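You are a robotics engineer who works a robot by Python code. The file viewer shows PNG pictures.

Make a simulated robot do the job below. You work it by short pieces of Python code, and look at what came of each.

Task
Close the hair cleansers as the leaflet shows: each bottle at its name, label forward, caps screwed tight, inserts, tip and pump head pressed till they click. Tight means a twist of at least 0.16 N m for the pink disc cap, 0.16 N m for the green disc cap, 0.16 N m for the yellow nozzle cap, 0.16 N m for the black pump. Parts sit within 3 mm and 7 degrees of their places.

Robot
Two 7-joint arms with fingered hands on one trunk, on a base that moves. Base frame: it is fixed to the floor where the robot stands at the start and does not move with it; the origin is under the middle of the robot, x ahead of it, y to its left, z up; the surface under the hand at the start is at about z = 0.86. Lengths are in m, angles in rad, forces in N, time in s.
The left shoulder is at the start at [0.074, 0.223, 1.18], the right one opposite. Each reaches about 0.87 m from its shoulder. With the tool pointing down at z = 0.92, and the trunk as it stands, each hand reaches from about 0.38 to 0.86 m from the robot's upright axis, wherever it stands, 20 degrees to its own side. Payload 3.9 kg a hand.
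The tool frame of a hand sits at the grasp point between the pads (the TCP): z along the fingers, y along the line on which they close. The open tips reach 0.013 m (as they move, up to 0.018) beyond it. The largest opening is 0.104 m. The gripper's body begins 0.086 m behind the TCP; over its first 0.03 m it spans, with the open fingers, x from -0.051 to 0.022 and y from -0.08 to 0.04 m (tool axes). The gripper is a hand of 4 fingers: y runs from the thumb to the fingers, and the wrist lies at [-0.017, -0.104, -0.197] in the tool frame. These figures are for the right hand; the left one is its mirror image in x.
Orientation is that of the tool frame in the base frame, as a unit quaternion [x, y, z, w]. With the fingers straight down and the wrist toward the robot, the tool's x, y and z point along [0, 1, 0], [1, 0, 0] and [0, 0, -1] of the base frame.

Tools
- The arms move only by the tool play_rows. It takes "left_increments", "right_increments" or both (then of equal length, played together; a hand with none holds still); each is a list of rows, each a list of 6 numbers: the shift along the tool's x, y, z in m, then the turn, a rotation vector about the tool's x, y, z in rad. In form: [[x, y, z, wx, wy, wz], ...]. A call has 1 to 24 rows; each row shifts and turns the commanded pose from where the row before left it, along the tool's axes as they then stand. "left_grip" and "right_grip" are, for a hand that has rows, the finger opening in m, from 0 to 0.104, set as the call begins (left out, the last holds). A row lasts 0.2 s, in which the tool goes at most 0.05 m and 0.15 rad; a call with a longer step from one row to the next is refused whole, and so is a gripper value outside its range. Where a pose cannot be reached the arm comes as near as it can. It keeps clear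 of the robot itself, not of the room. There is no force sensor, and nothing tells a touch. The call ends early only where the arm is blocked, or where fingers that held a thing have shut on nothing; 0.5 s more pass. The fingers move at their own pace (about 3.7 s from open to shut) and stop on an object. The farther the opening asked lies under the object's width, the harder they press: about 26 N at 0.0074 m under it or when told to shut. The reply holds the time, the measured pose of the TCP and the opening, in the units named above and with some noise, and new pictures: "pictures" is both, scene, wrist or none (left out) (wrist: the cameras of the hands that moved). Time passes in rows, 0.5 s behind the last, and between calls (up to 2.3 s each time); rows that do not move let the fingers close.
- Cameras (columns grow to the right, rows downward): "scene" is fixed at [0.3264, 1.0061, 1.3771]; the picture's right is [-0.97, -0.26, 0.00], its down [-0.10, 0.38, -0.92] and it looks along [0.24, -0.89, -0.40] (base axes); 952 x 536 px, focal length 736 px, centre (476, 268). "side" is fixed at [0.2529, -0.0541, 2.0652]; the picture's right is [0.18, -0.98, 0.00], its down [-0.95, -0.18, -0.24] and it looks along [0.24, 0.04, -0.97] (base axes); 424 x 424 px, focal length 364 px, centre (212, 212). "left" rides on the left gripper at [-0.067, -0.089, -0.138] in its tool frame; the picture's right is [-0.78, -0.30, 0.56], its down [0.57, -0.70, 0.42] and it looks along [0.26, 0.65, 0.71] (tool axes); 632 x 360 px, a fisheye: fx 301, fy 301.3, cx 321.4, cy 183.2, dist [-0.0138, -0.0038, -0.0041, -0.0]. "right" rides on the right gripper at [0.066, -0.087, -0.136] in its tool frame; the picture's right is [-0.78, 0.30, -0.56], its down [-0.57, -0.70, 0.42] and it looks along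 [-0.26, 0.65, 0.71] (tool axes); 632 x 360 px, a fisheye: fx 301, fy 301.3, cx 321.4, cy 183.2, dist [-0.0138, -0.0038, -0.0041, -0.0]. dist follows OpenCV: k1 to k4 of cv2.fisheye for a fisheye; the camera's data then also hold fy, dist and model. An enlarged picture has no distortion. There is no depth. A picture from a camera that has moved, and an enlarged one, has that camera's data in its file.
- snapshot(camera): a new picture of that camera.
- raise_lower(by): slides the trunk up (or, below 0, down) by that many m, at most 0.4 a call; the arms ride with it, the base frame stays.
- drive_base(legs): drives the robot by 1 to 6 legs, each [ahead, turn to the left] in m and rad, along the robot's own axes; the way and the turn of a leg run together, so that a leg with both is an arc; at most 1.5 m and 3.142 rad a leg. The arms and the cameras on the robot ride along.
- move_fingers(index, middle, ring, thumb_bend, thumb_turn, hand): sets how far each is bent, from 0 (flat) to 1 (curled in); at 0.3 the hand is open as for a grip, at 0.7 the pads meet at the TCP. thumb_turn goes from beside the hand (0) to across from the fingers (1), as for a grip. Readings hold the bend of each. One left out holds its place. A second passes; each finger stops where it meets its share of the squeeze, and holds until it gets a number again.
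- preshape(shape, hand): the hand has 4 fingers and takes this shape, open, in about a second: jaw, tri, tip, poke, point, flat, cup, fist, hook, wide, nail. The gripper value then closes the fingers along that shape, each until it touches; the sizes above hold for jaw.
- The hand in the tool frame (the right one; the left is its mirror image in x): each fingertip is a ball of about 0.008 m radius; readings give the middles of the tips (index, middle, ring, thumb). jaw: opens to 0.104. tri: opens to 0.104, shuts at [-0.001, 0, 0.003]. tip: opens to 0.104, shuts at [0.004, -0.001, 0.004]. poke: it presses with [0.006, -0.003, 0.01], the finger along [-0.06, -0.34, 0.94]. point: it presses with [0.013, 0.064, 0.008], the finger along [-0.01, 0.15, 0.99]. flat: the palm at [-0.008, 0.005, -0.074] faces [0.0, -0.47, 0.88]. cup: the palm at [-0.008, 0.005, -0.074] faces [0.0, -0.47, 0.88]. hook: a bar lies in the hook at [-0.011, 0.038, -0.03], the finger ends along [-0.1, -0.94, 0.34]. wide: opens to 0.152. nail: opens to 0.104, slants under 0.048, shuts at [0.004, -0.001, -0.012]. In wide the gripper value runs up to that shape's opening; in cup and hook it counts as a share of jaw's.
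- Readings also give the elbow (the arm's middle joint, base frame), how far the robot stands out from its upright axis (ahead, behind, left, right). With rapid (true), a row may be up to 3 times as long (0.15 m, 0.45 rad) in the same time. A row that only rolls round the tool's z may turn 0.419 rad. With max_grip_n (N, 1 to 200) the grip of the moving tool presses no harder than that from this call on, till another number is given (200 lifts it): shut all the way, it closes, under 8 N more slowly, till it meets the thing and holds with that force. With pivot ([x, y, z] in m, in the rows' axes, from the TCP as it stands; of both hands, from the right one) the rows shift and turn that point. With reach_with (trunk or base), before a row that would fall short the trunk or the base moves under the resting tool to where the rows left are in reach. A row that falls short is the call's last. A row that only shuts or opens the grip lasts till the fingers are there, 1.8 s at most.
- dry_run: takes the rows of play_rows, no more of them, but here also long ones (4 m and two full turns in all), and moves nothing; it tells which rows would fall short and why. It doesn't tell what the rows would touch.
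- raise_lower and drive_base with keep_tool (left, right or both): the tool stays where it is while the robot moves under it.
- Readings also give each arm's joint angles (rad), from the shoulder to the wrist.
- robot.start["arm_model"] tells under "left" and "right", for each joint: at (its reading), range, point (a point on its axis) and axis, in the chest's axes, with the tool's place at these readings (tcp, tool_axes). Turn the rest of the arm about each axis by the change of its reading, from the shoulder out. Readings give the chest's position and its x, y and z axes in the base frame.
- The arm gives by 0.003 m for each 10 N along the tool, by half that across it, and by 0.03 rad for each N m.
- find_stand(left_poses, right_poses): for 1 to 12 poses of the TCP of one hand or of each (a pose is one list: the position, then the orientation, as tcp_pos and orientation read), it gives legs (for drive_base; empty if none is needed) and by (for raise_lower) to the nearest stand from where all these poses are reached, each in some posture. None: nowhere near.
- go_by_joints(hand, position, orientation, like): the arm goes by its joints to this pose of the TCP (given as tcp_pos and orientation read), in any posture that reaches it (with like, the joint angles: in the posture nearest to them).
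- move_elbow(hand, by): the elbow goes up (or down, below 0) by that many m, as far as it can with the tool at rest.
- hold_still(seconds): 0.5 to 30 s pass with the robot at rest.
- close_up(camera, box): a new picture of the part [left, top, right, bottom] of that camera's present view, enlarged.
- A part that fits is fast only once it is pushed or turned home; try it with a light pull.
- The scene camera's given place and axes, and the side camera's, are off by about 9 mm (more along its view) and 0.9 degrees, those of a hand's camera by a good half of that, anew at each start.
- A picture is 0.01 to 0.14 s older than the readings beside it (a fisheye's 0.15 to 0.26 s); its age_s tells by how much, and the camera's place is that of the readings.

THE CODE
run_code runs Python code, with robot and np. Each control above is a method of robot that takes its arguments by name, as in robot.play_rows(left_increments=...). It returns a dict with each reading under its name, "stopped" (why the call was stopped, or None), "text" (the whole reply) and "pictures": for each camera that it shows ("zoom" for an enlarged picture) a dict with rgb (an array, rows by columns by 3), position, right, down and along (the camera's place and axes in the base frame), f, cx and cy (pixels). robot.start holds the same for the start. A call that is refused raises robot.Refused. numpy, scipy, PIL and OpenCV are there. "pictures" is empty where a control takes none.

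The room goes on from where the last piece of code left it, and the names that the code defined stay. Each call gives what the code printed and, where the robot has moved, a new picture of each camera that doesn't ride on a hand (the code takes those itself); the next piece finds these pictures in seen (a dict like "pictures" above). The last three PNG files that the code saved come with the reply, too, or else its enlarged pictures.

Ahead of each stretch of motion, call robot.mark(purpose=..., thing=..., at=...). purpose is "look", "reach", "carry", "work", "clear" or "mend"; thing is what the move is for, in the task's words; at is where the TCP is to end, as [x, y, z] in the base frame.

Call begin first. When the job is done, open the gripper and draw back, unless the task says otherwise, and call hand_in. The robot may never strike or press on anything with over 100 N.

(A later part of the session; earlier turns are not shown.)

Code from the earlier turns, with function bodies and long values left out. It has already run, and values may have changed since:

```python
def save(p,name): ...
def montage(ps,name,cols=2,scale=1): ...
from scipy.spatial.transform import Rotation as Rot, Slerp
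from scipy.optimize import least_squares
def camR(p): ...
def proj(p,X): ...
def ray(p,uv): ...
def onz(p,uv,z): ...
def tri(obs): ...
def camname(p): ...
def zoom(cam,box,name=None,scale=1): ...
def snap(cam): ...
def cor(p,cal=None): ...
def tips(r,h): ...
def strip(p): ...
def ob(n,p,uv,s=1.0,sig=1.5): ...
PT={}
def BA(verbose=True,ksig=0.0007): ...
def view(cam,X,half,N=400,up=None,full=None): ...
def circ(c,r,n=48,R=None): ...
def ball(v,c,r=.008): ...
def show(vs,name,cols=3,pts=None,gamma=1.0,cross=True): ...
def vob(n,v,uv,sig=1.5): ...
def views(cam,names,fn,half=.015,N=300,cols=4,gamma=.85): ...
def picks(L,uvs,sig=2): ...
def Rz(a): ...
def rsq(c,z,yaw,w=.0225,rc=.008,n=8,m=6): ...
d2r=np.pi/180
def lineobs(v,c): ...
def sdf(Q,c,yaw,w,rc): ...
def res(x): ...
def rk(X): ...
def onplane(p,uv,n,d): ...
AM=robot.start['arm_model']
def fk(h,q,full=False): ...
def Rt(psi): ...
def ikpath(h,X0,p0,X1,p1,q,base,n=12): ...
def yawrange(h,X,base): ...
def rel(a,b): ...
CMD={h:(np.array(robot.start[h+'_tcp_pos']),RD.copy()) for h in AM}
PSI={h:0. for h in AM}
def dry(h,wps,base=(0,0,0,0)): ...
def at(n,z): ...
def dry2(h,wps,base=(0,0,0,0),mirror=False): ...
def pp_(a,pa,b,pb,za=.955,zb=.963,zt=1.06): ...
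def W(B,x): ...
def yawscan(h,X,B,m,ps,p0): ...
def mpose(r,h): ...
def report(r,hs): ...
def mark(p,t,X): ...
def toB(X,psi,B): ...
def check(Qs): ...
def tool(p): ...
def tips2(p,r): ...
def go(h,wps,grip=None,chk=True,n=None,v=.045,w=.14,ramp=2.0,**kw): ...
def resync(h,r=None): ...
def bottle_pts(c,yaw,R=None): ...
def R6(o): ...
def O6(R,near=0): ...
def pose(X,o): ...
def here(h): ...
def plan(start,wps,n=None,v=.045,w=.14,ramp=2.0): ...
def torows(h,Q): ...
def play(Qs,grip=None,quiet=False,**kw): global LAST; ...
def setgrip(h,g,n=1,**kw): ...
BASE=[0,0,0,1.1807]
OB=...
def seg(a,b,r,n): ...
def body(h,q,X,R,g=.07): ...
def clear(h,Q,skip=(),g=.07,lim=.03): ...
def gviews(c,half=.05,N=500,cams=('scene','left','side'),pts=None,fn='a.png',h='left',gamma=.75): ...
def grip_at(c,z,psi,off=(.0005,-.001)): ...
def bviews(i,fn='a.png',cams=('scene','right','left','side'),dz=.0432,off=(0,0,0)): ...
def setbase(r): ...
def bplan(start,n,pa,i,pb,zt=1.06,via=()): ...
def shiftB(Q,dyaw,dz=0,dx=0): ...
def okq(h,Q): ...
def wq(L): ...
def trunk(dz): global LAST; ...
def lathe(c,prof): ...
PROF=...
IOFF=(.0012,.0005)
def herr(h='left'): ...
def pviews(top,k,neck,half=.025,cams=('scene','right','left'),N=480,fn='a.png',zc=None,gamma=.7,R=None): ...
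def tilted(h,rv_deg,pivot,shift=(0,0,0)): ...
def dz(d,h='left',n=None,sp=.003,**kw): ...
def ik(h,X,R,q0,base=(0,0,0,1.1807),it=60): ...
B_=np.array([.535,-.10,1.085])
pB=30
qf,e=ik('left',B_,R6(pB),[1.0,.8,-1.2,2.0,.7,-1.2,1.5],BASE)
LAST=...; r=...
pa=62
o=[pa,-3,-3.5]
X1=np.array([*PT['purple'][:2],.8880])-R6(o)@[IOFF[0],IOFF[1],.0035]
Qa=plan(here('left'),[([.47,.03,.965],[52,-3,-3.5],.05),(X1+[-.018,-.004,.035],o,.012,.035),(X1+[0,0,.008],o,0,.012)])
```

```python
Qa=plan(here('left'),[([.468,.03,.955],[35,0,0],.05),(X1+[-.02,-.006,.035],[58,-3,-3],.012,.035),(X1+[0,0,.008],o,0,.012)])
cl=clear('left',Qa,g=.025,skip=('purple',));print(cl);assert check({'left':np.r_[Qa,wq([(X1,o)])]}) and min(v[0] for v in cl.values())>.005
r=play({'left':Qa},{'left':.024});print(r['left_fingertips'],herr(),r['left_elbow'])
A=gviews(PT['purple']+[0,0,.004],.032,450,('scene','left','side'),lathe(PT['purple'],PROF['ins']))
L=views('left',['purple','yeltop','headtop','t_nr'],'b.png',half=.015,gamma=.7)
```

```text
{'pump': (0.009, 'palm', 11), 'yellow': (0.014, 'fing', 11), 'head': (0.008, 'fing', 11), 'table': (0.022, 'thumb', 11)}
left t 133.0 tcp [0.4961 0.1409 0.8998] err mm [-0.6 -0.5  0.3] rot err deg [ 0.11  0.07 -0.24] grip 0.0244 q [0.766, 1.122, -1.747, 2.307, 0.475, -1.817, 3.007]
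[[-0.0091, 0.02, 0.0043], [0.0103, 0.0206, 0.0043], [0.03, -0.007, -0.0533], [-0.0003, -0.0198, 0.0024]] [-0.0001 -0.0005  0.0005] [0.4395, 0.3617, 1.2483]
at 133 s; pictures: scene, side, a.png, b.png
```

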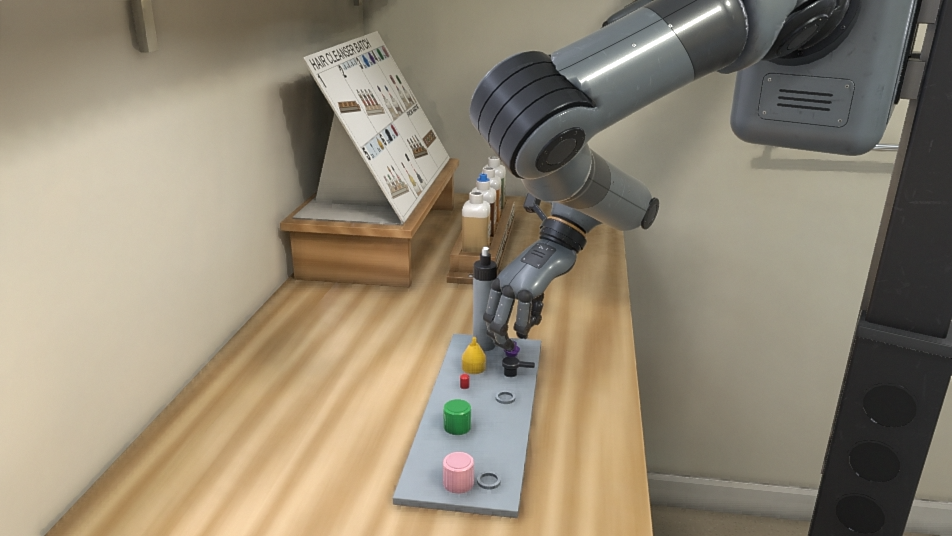

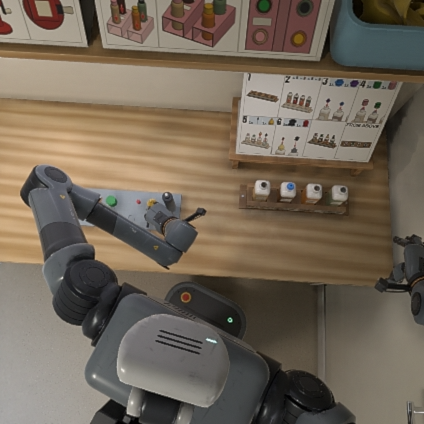

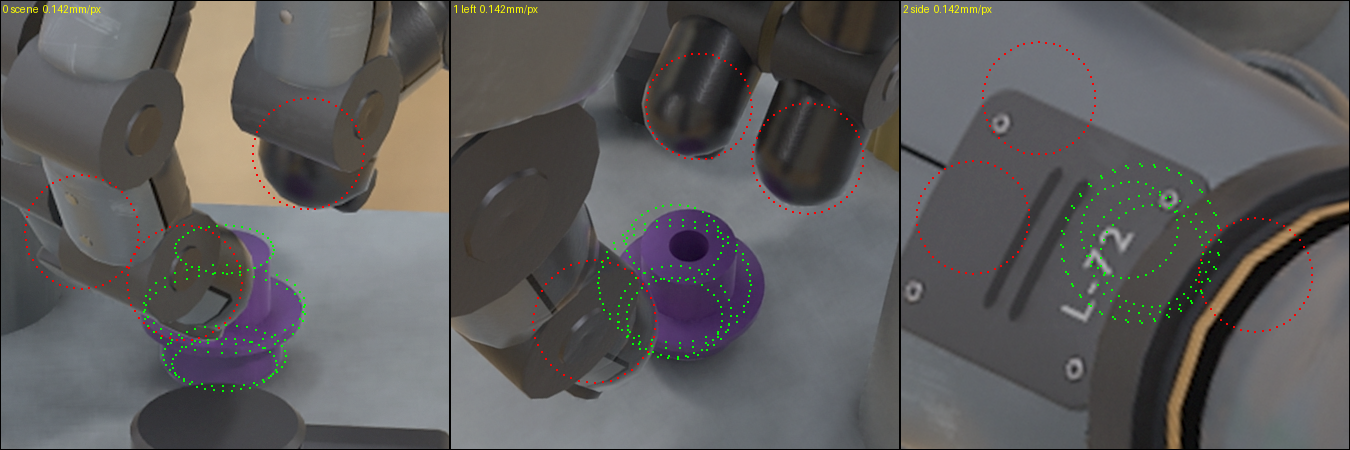

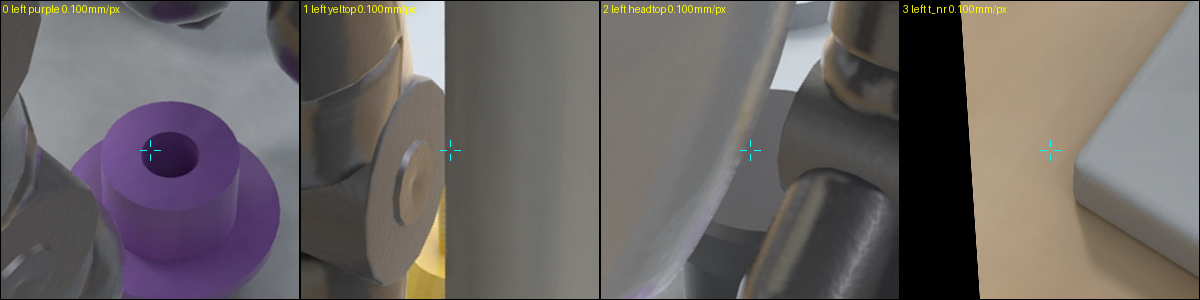

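```python
b=onz(L[0],(170,155),PT['purple'][2]);d=(b-PT['purple'])*.9-herr()*[1,1,.6];print(d)
r=go('left',[(X1+d,o,0,.008)],ramp=1)
r=setgrip('left',0,max_grip_n=12)
A=gviews(PT['purple'],.028,450,('scene','left'),lathe(PT['purple'],PROF['ins']))
```

```text
[ 0.002   0.0002 -0.0003]
left t 133.9 tcp [0.4999 0.1402 0.8914] err mm [ 1.2 -1.4  0.2] rot err deg [ 0.11  0.07 -0.24] grip 0.0244 q [0.759, 1.108, -1.751, 2.276, 0.466, -1.801, 3.004]
left t 135.6 tcp [0.4998 0.14   0.8915] err mm [ 1.1 -1.6  0.3] rot err deg [ 0.11  0.07 -0.24] grip 0.0086 q [0.759, 1.108, -1.751, 2.278, 0.466, -1.799, 3.004]
  tips [[-0.0067, 0.0066, 0.0028], [0.0108, 0.0099, 0.0027], [0.0304, -0.0067, -0.0587], [0.0, -0.0133, 0.0012]] [0.71, 0.69, 0.98, 0.65, 1.0]
at 136 s; pictures: scene, side, a.png
```

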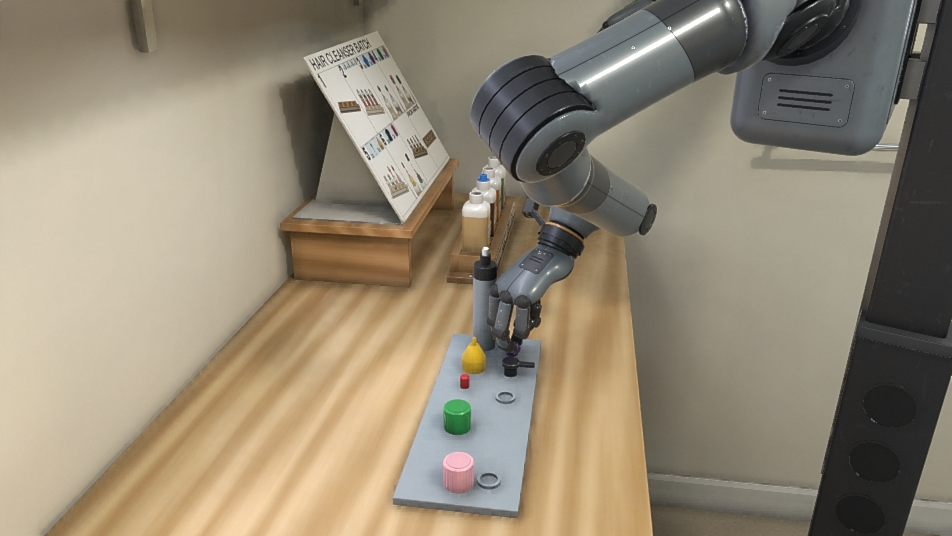

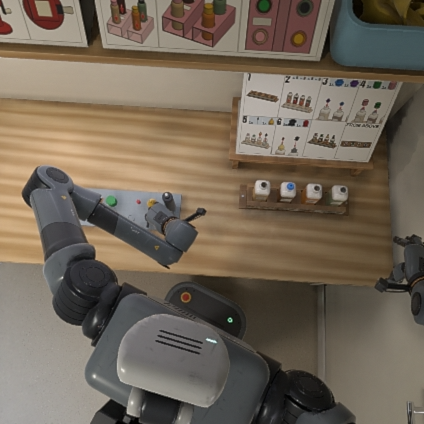

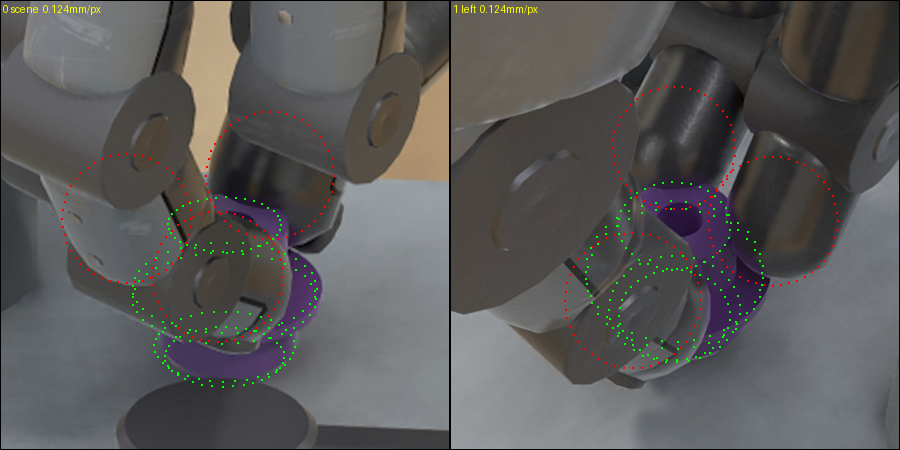

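```python
del OB['purple']
X=CMD['left'][0];o2=[-30,-3,-3.5]
X2=at('N0',1.0265)-R6(o2)@[.0008,-.001,.0035]
Q=plan(here('left'),[(X+[-.003,0,.015],o,.006,.012),(X+[-.022,-.008,.04],[57,-3,-3],.012,.02),([.468,.03,.96],[33,-1,-1],.05,.035),(X2+[-.03,.04,.025],o2,.03,.038),(X2+[0,0,.015],o2,.008,.025),(X2,o2,0,.01)])
cl=clear('left',Q,g=.012);print(len(Q),cl);assert check({'left':Q}) and cl['pump'][0]>.004
mark('carry','purple insert',X2-[0,0,.014])
r=play({'left':Q});print(r['left_fingertips'],r['left_elbow'])
A=pviews(at('N0',1.029),'ins',PT['N0']);print(herr())
```

```text
19 {'pump': (0.007, 'fing', 0), 'table': (0.017, 'thumb', 0), 'yellow': (0.02, 'fing', 0), 'head': (0.012, 'fing', 0), 'N0': (0.011, 'thumb', 18), 'P0': (0.029, 'thumb', 18)}
left t 139.9 tcp [ 0.628  -0.1537  1.029 ] err mm [-0.5 -0.1 -1.1] rot err deg [-0.08  0.03 -0.04] grip 0.0059 q [1.351, 0.911, -1.73, 2.025, 0.503, -0.941, 1.662]
[[-0.0068, 0.0077, 0.0039], [0.011, 0.0096, 0.0024], [0.0297, -0.004, -0.0641], [-0.0002, -0.0123, 0.0036]] [0.5163, 0.2575, 1.3395]
[-0.0007  0.0011  0.0004]
at 140 s; pictures: scene, side, a.png
```

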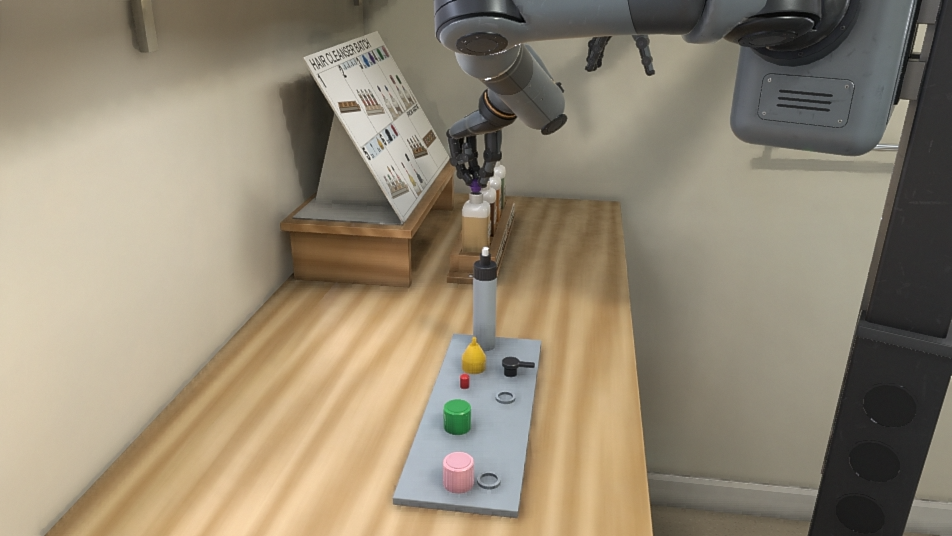

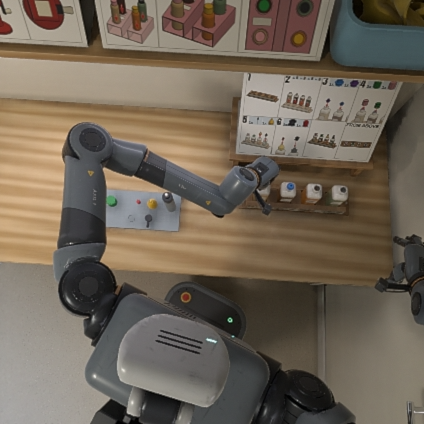

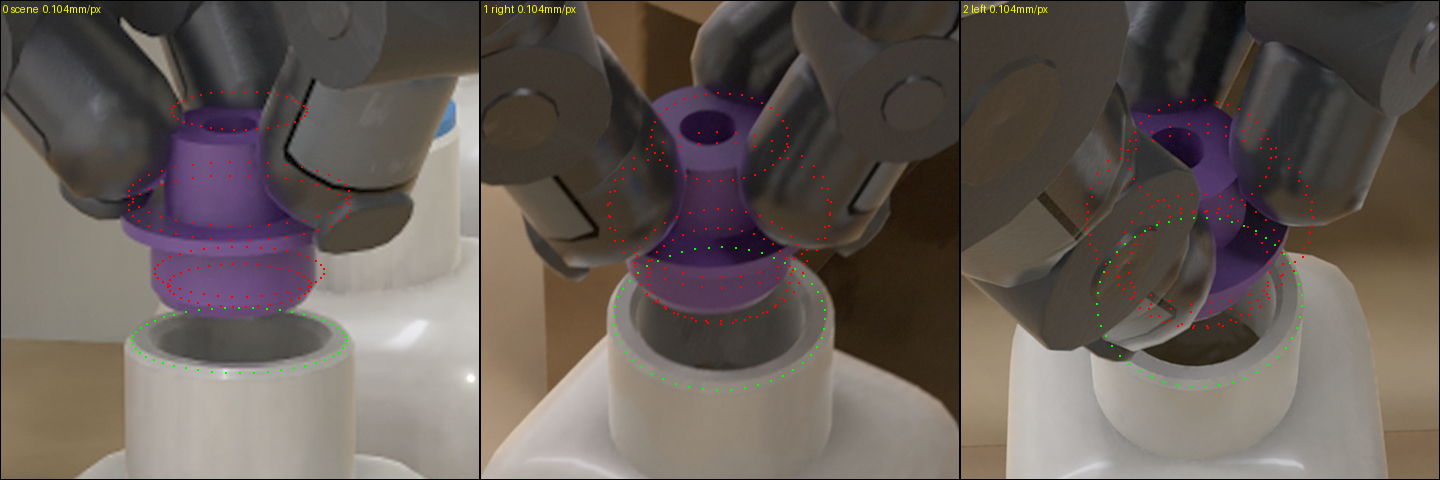

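```python
def trip(A,uvs):
    X,e=tri([(v,np.array(u,float)%v['N']) for v,u in zip(A,uvs) if u is not None]);print('tri',X,(np.array(e)*1000).round(2));return X
T_=trip(A,[(231,124),(707,129),(1178,152)])
d=PT['N0']-T_;d[2]=0;print(d);assert np.linalg.norm(d)<.004
X,o=here('left');drop=T_[2]-1.0148
mark('work','purple insert',X+d-[0,0,drop])
r=go('left',[(X+d-[0,0,.002],o,.001,.003),(X+d-[0,0,drop+.001],o,0,.003)],ramp=1);print(herr(),r['left_fingertips'])
top=at('N0',1.0148)
A=pviews(top,'ins',PT['N0'])
```

```text
tri [ 0.6287 -0.1504  1.0284] [0.24 0.14 0.1 ]
[-0.0006 -0.0022  0.    ]
left t 141.7 tcp [ 0.6286 -0.1559  1.0168] err mm [ 0.7 -0.1  1.3] rot err deg [ 0.07 -0.01  0.13] grip 0.0067 q [1.323, 0.888, -1.733, 1.995, 0.469, -0.935, 1.672]
[0.001  0.0002 0.0014] [[-0.0063, 0.007, 0.003], [0.011, 0.0096, 0.0024], [0.0297, -0.004, -0.0641], [0.0007, -0.0131, 0.0012]]
at 142 s; pictures: scene, side, a.png
```

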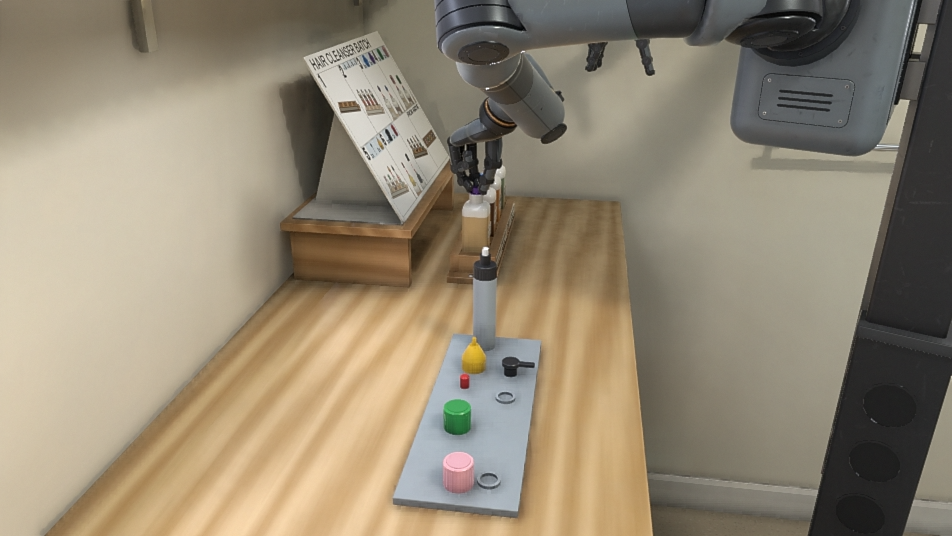

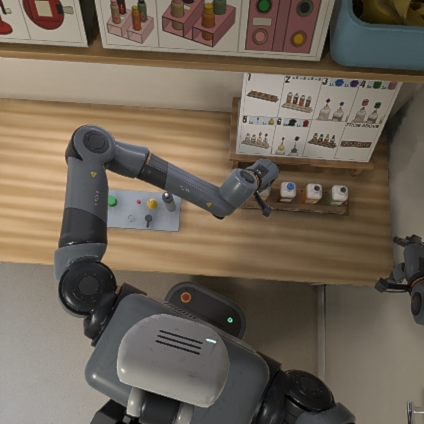

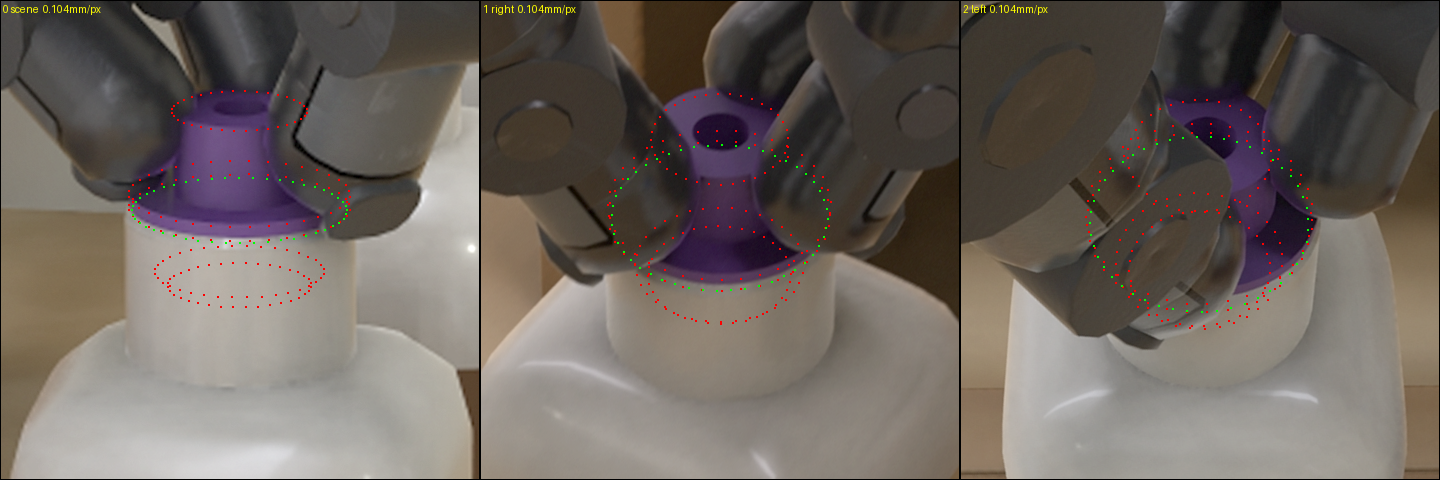

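```python
A0=pviews(top,'ins',None,.018,('scene',),400,None,1.003)
dz(-.007)
A1=pviews(top,'ins',None,.018,('scene',),400,None,1.003)
dz(.0118,sp=.005)
A2=pviews(top,'ins',None,.018,('scene',),400,None,1.003)
show(A0+A1+A2,'a.png',3,[circ(PT['N0'],.0112),circ(PT['N0']-[0,0,.0155],.012)],.7,False)
```

```text
left t 142.9 tcp [ 0.6286 -0.1563  1.0169] err mm [ 0.7 -0.5  8.4] rot err deg [-0.31 -0.49  0.14] grip 0.0077 q [1.314, 0.881, -1.73, 1.988, 0.454, -0.935, 1.677]
   cmd z 1.0085 cam err [-0.9 -1.   9. ] [[-0.0073, 0.0064, 0.0038], [0.0106, 0.0085, 0.0024], [0.0297, -0.004, -0.0641], [0.0007, -0.0131, 0.0012]]
left t 144.2 tcp [ 0.6282 -0.1557  1.0201] err mm [ 0.3  0.1 -0.2] rot err deg [-0.08  0.04  0.22] grip 0.0074 q [1.321, 0.892, -1.724, 2.002, 0.478, -0.941, 1.665]
   cmd z 1.0203 cam err [0.2 0.1 0.2] [[-0.007, 0.0072, 0.0045], [0.0112, 0.0094, 0.0033], [0.0297, -0.004, -0.0641], [0.0007, -0.0131, 0.0012]]
at 144 s; pictures: scene, side, a.png
```

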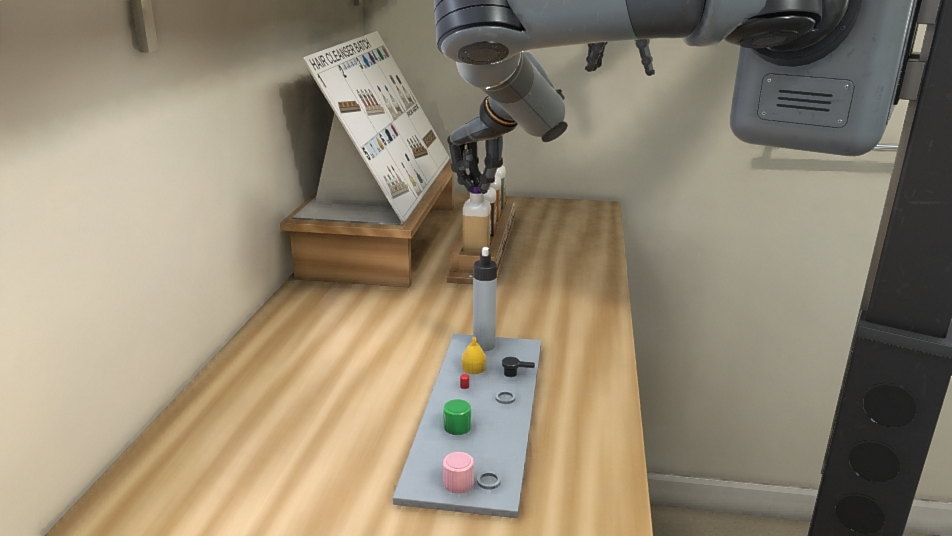

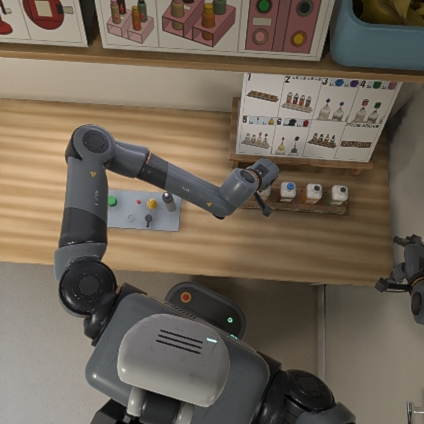

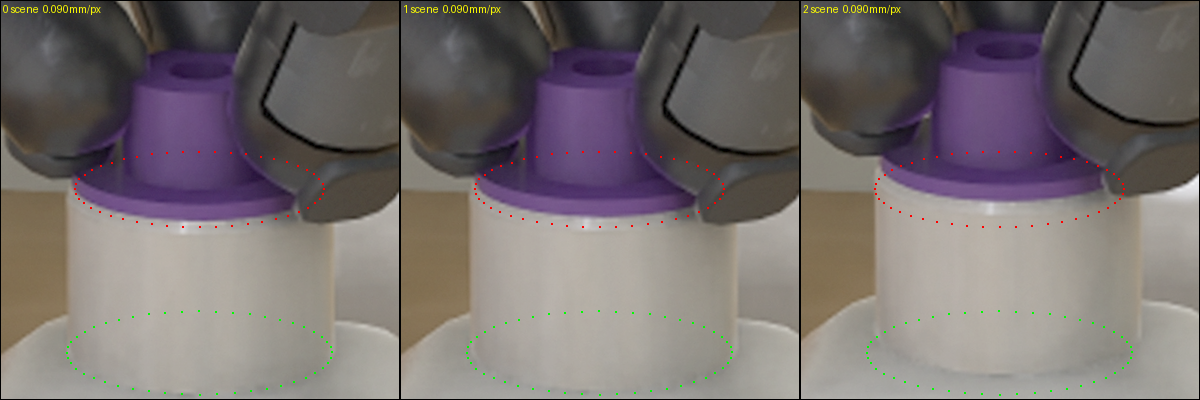

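```python
dz(-.0032,sp=.005)
mark('clear','purple insert',at('N0',1.05))
setgrip('left',.046)
A=[view('scene',at('N0',1.004),.015,600),view('scene',at('N1',1.006),.015,600),view('left',at('N0',1.004),.015,600),view('left',at('N1',1.004),.015,600)]
show(A,'a.png',2,None,.8,False)
```

```text
left t 145.1 tcp [ 0.6282 -0.1554  1.0174] err mm [0.3 0.4 0.3] rot err deg [0.02 0.09 0.06] grip 0.0068 q [1.316, 0.887, -1.724, 1.997, 0.471, -0.941, 1.669]
   cmd z 1.0171 cam err [-0.7 -0.8  0.6] [[-0.007, 0.0072, 0.0045], [0.0112, 0.0094, 0.0033], [0.0297, -0.004, -0.0641], [0.0007, -0.0131, 0.0012]]
left t 146.6 tcp [ 0.6282 -0.1551  1.0171] err mm [ 0.3  0.7 -0. ] rot err deg [0.01 0.09 0.12] grip 0.0456 q [1.316, 0.887, -1.726, 1.997, 0.471, -0.941, 1.667]
  tips [[-0.0096, 0.0302, 0.0038], [0.0103, 0.0302, 0.0046], [0.0304, -0.0071, -0.0541], [0.0002, -0.0316, 0.003]] [0.53, 0.53, 0.95, 0.52, 1.0]
at 147 s; pictures: scene, side, a.png
```

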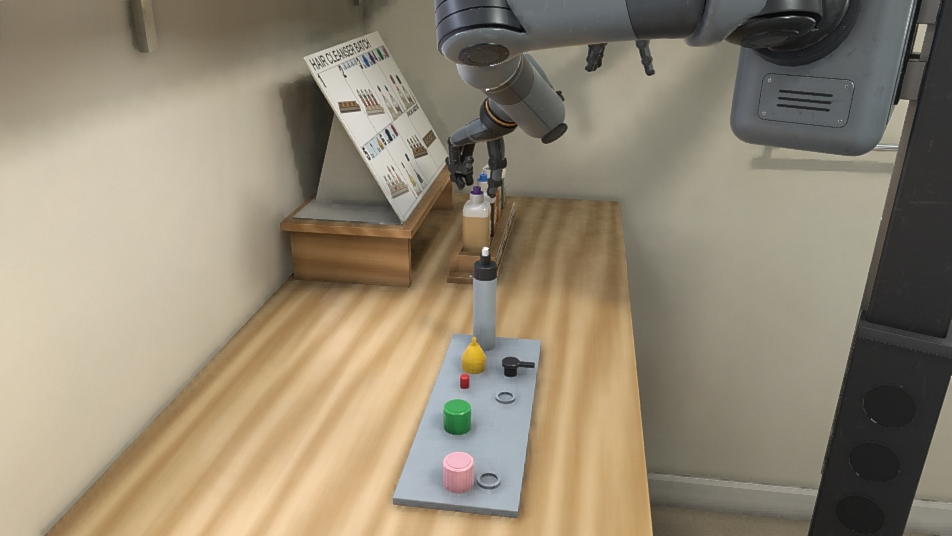

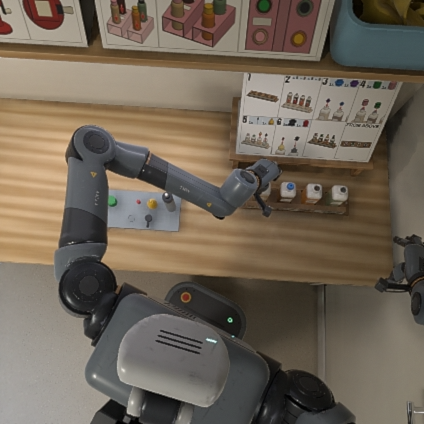

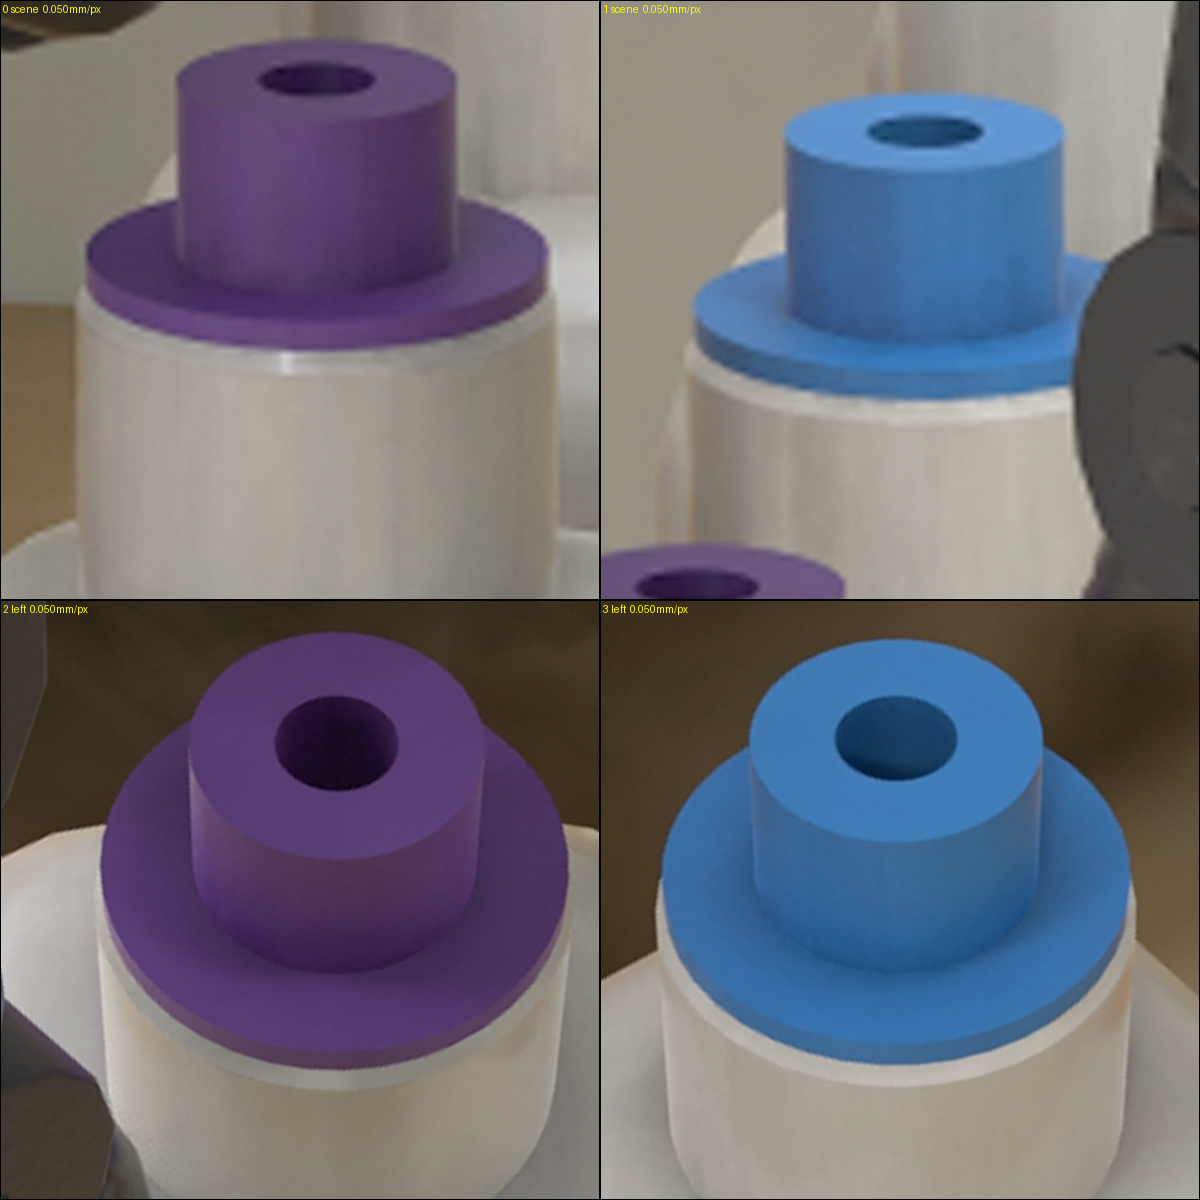

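```python
OB['N0']=(at('N0',1.015),.012)
COFF=(.0008,-.0005);pa=45;ZC=.8955
X=CMD['left'][0];X1=grip_at(PT['pinktop'],ZC,pa,COFF)
Qa=plan(here('left'),[(X+[0,0,.035],-30,.02,.025),([.645,.12,1.03],10,.1),([.60,.36,.965],40,.06),(X1+[0,0,.045],pa,.02),(X1,pa,0,.018)])
Qb=plan((X1,pa),[(X1+[0,0,.055],pa,.025,.02),([.61,.36,.975],45,.06,.04),([.65,.10,1.04],50,.1,.04),(at('N0',1.068),60,.012,.035),(at('N0',1.045),60,0,.012)])
def turnQ(h,piv_t,dpsi,dzz=0,w=.14,ramp=1.5,start=None):
    X,o=start or here(h);o=np.r_[o,0,0][:3];piv=X+R6(o)@piv_t
    S=plan(([0,0,0],0),[([0,0,0],dpsi)],w=w,ramp=ramp)[:,3]
    return np.array([np.r_[piv+[0,0,dzz*s/dpsi]-R6(o+[s,0,0])@piv_t,o+[s,0,0]] for s in S])
Qc=turnQ('left',[0,0,0],-210,start=(at('N0',1.016),60))
print(len(Qa),len(Qb),okq('left',np.r_[Qa,Qb]),okq('left',np.r_[Qa,Qb,Qc]),clear('left',np.r_[Qa,Qb],g=.046,skip=('pink','N0','P0')),clear('left',Qc,g=.046,skip=('N0','P0'),lim=.05))
assert check({'left':Qa})
mark('reach','pink disc cap',X1)
r=play({'left':Qa});print(herr(),r['left_elbow'])
A=gviews(PT['pinktop']-[0,0,.008],.045,450,('scene','left'),lathe(PT['pinktop'],PROF['cap']))
L=[view(c,at(n,1.0148),.012,300) for n in('N0','N1') for c in('side','scene')];show(L,'b.png',4)
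```

```text
20 24 ok ok {'table': (0.019, 'thumb', 19)} {'N1': (0.024, 'fing', 19), 'P1': (0.023, 'fing', 15), 'leaflet': (0.037, 'wrist', 27)}
left t 151.1 tcp [0.4916 0.4207 0.8952] err mm [-1.  -0.8 -0.3] rot err deg [ 0.18  0.42 -0.39] grip 0.0458 q [0.688, 1.918, -2.068, 2.145, -0.162, -0.81, 2.756]
[-0.0011 -0.0015  0.0003] [0.3093, 0.4554, 1.4096]
at 151 s; pictures: scene, side, a.png, b.png
```

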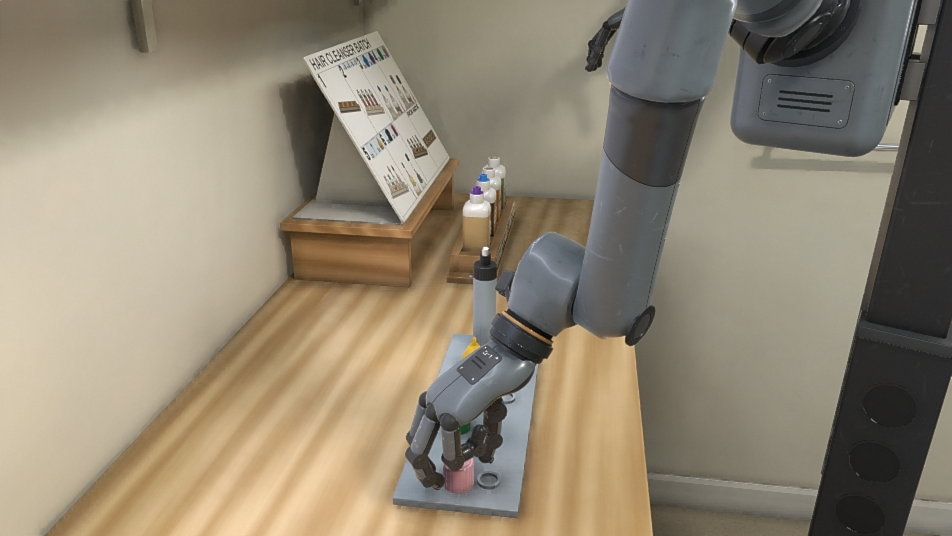

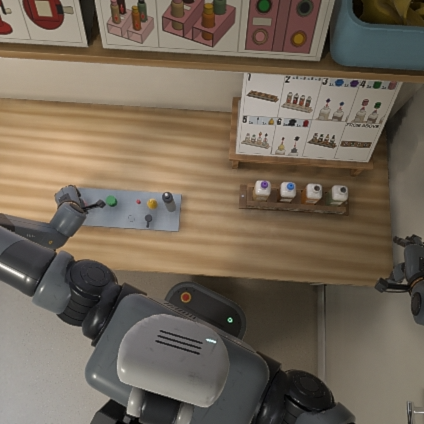

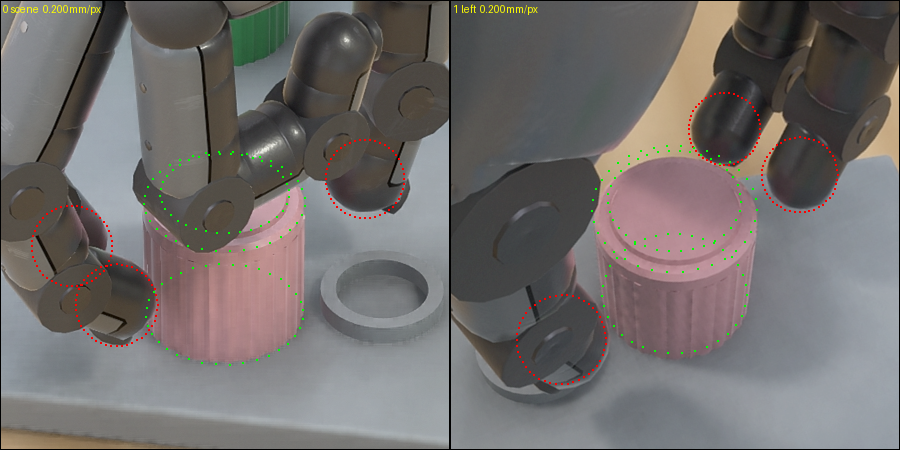

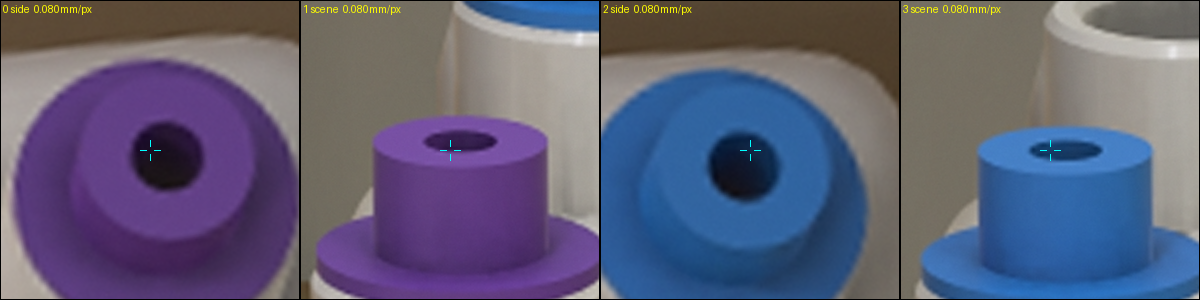

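```python
PT['N0']=trip(L[:2],[(167,156),(460,141)])-[0,0,.0107];PT['N1']=trip(L[2:],[(744,166),(1066,150)])-[0,0,.0107]
r=setgrip('left',0,max_grip_n=16)
del OB['pink']
ps=58;X2=grip_at(PT['N0'],1.035,ps,COFF)
Q=plan(here('left'),[(X1+[0,0,.055],pa,.025,.018),([.61,.36,.975],45,.06,.038),([.65,.10,1.04],50,.1,.038),(X2+[0,0,.03],ps,.012,.035),(X2,ps,0,.013)],ramp=1.6)
print(len(Q));assert check({'left':Q})
mark('carry','pink disc cap',X2-[0,0,.016])
r=play({'left':Q});print(r['left_fingertips'],r['left_elbow'],herr())
A=pviews(at('N0',1.0415),'cap',PT['N0'],.032,zc=1.018)
```

```text
tri [ 0.6276 -0.154   1.0152] [0.06 0.06]
tri [ 0.6364 -0.232   1.015 ] [0.01 0.01]
left t 153.0 tcp [0.4917 0.4206 0.8953] err mm [-0.9 -0.9 -0.2] rot err deg [ 0.18  0.42 -0.39] grip 0.0239 q [0.688, 1.918, -2.068, 2.147, -0.162, -0.81, 2.754]
  tips [[-0.0082, 0.0181, 0.0029], [0.011, 0.0177, 0.0033], [0.0296, -0.0074, -0.0592], [0.0, -0.0221, 0.0029]] [0.62, 0.63, 0.99, 0.6, 1.0]
24
left t 158.4 tcp [ 0.6277 -0.1555  1.0359] err mm [-0.8 -1.5  0.9] rot err deg [-0.25 -0.05 -0.27] grip 0.023 q [1.508, 0.405, -1.623, 1.557, 1.297, -1.808, 2.751]
[[-0.0082, 0.0181, 0.0029], [0.0108, 0.0171, 0.0032], [0.0298, -0.0035, -0.0638], [0.0, -0.0221, 0.0029]] [0.5193, 0.1011, 1.3379] [-0.0007 -0.001   0.0002]
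at 158 s; pictures: scene, side, a.png
```

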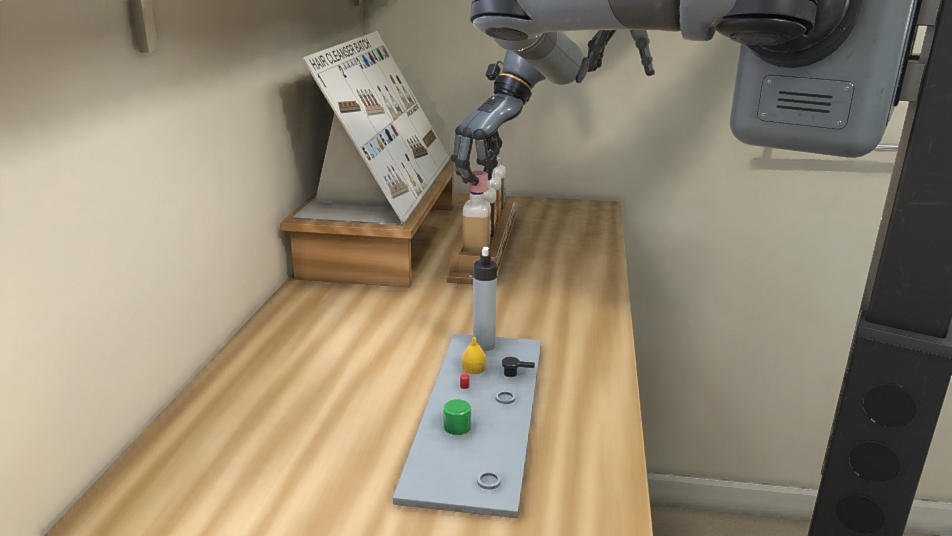

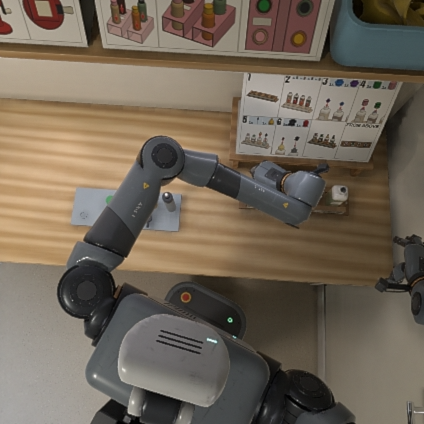

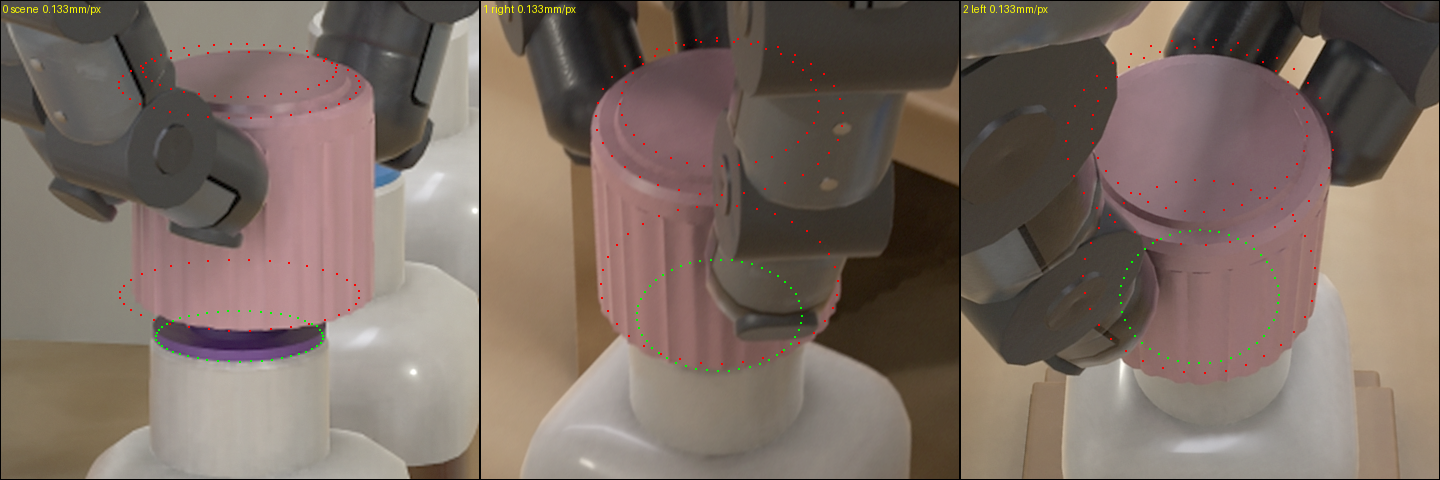

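```python
def lat(A,dpx):
    M=np.array([v['right'][:2] for v,d in zip(A,dpx) if d is not None]);b=np.array([d*2*v['half']/v['N'] for v,d in zip(A,dpx) if d is not None])
    x=np.linalg.lstsq(M,b,rcond=None)[0];print('offset mm',(x*1000).round(2),'res',((M@x-b)*1000).round(2));return np.r_[x,0]
d=-lat(A,[13.5,2.5,-11])
X,o=here('left');PIV=R6(o).T@(at('N0',X[2])-(X+d));print('pivot',PIV)
mark('work','pink disc cap',X+d-[0,0,.02])
r=go('left',[(X+d-[0,0,.0015],o,.001,.003),(X+d-[0,0,.017],o,0,.004)],ramp=1);print(herr(),r['left_fingertips'])
A=pviews(at('N0',1.0243),'cap',PT['N0'],.032,zc=1.005)
```

```text
offset mm [-1.37 -1.54] res [-0.08  0.01 -0.09]
pivot [ 0.0011 -0.0025  0.    ]
left t 159.9 tcp [ 0.6304 -0.1539  1.0221] err mm [ 0.5 -1.5  4.1] rot err deg [-0.17 -0.19 -0.27] grip 0.0232 q [1.487, 0.389, -1.639, 1.531, 1.274, -1.791, 2.749]
[ 0.0003 -0.0018  0.0046] [[-0.0082, 0.0181, 0.0029], [0.0108, 0.0171, 0.0032], [0.0298, -0.0035, -0.0638], [0.0, -0.0221, 0.0029]]
at 160 s; pictures: scene, side, a.png
```

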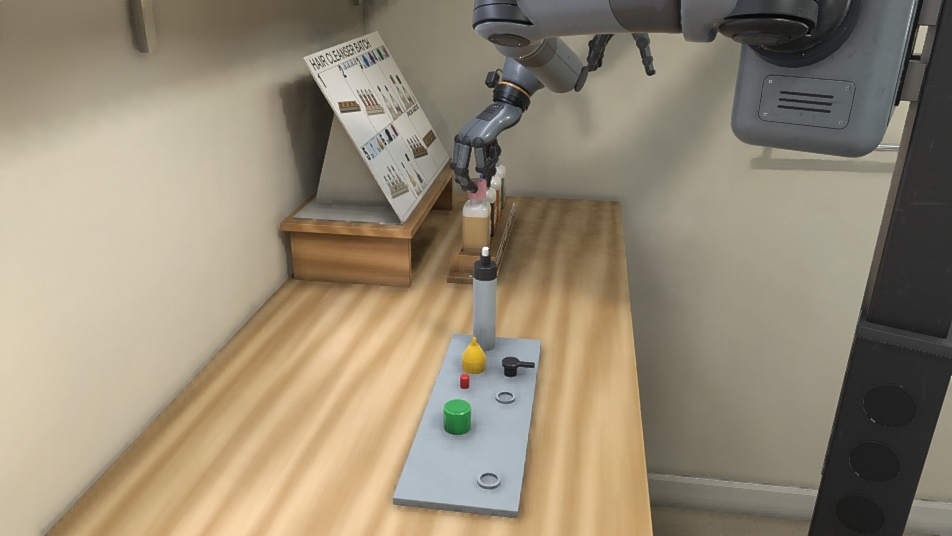

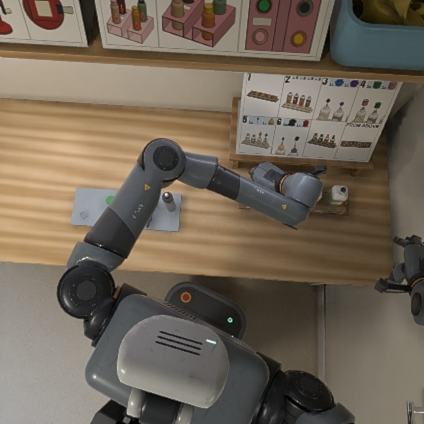

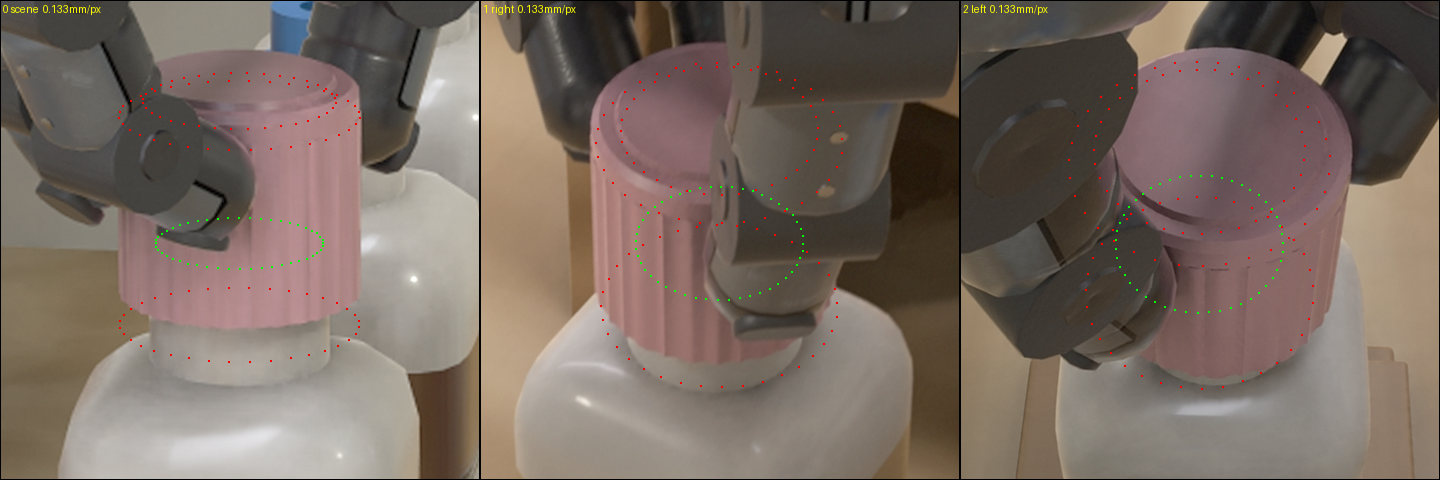

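```python
def roll(h,deg,piv=None,w=.25,grip=None,**kw):
    """deg>0: clockwise from above"""
    global LAST
    X,o=here(h);piv=np.zeros(3) if piv is None else np.array(piv,float)
    S=plan(([0,0,0],0),[([0,0,0],deg)],w=w,ramp=1.5)[:,3]*d2r
    rows=[[0,0,0,0,0,float(a)] for a in np.diff(np.r_[0,S])]
    R=CMD[h][1];R2=R@Rz(S[-1])
    assert check({h:turnQ(h,piv,-deg)})
    args={h+'_increments':rows}
    if grip is not None: args[h+'_grip']=grip
    if piv.any(): args['pivot']=piv.tolist()
    r=robot.play_rows(**args,**kw);LAST=r
    CMD[h]=(X+R@piv-R2@piv,R2);PSI[h]=o[0]-deg
    report(r,[h]);Rc=tool(snap(h))[1]
    print('   psi',round(PSI[h],1),'cam err',(herr(h)*1000).round(1),'twist deg',round(Rot.from_matrix(Rc@R2.T).as_rotvec()[2]/d2r,2),r[h+'_fingertips'])
    if r['stopped'] or 'short' in r['text']: print(r['text'].split('\n')[-2:]);raise RuntimeError('stopped')
    return r
r=roll('left',205,PIV,w=.2)
A=pviews(at('N0',1.0289),'cap',PT['N0'],.032,zc=1.005)
```

```text
left t 164.3 tcp [ 0.6256 -0.1547  1.0191] err mm [ 0.8 -0.3  1.1] rot err deg [-0.21 -0.15  0.28] grip 0.0231 q [1.716, 0.468, -2.354, 1.049, 0.012, 1.145, 0.937]
   psi -147.0 cam err [1.2 0.  1.7] twist deg 0.16 [[-0.0082, 0.0181, 0.0029], [0.0108, 0.0171, 0.0032], [0.0298, -0.0035, -0.0638], [0.0, -0.0221, 0.0029]]
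at 164 s; pictures: scene, side, a.png
```

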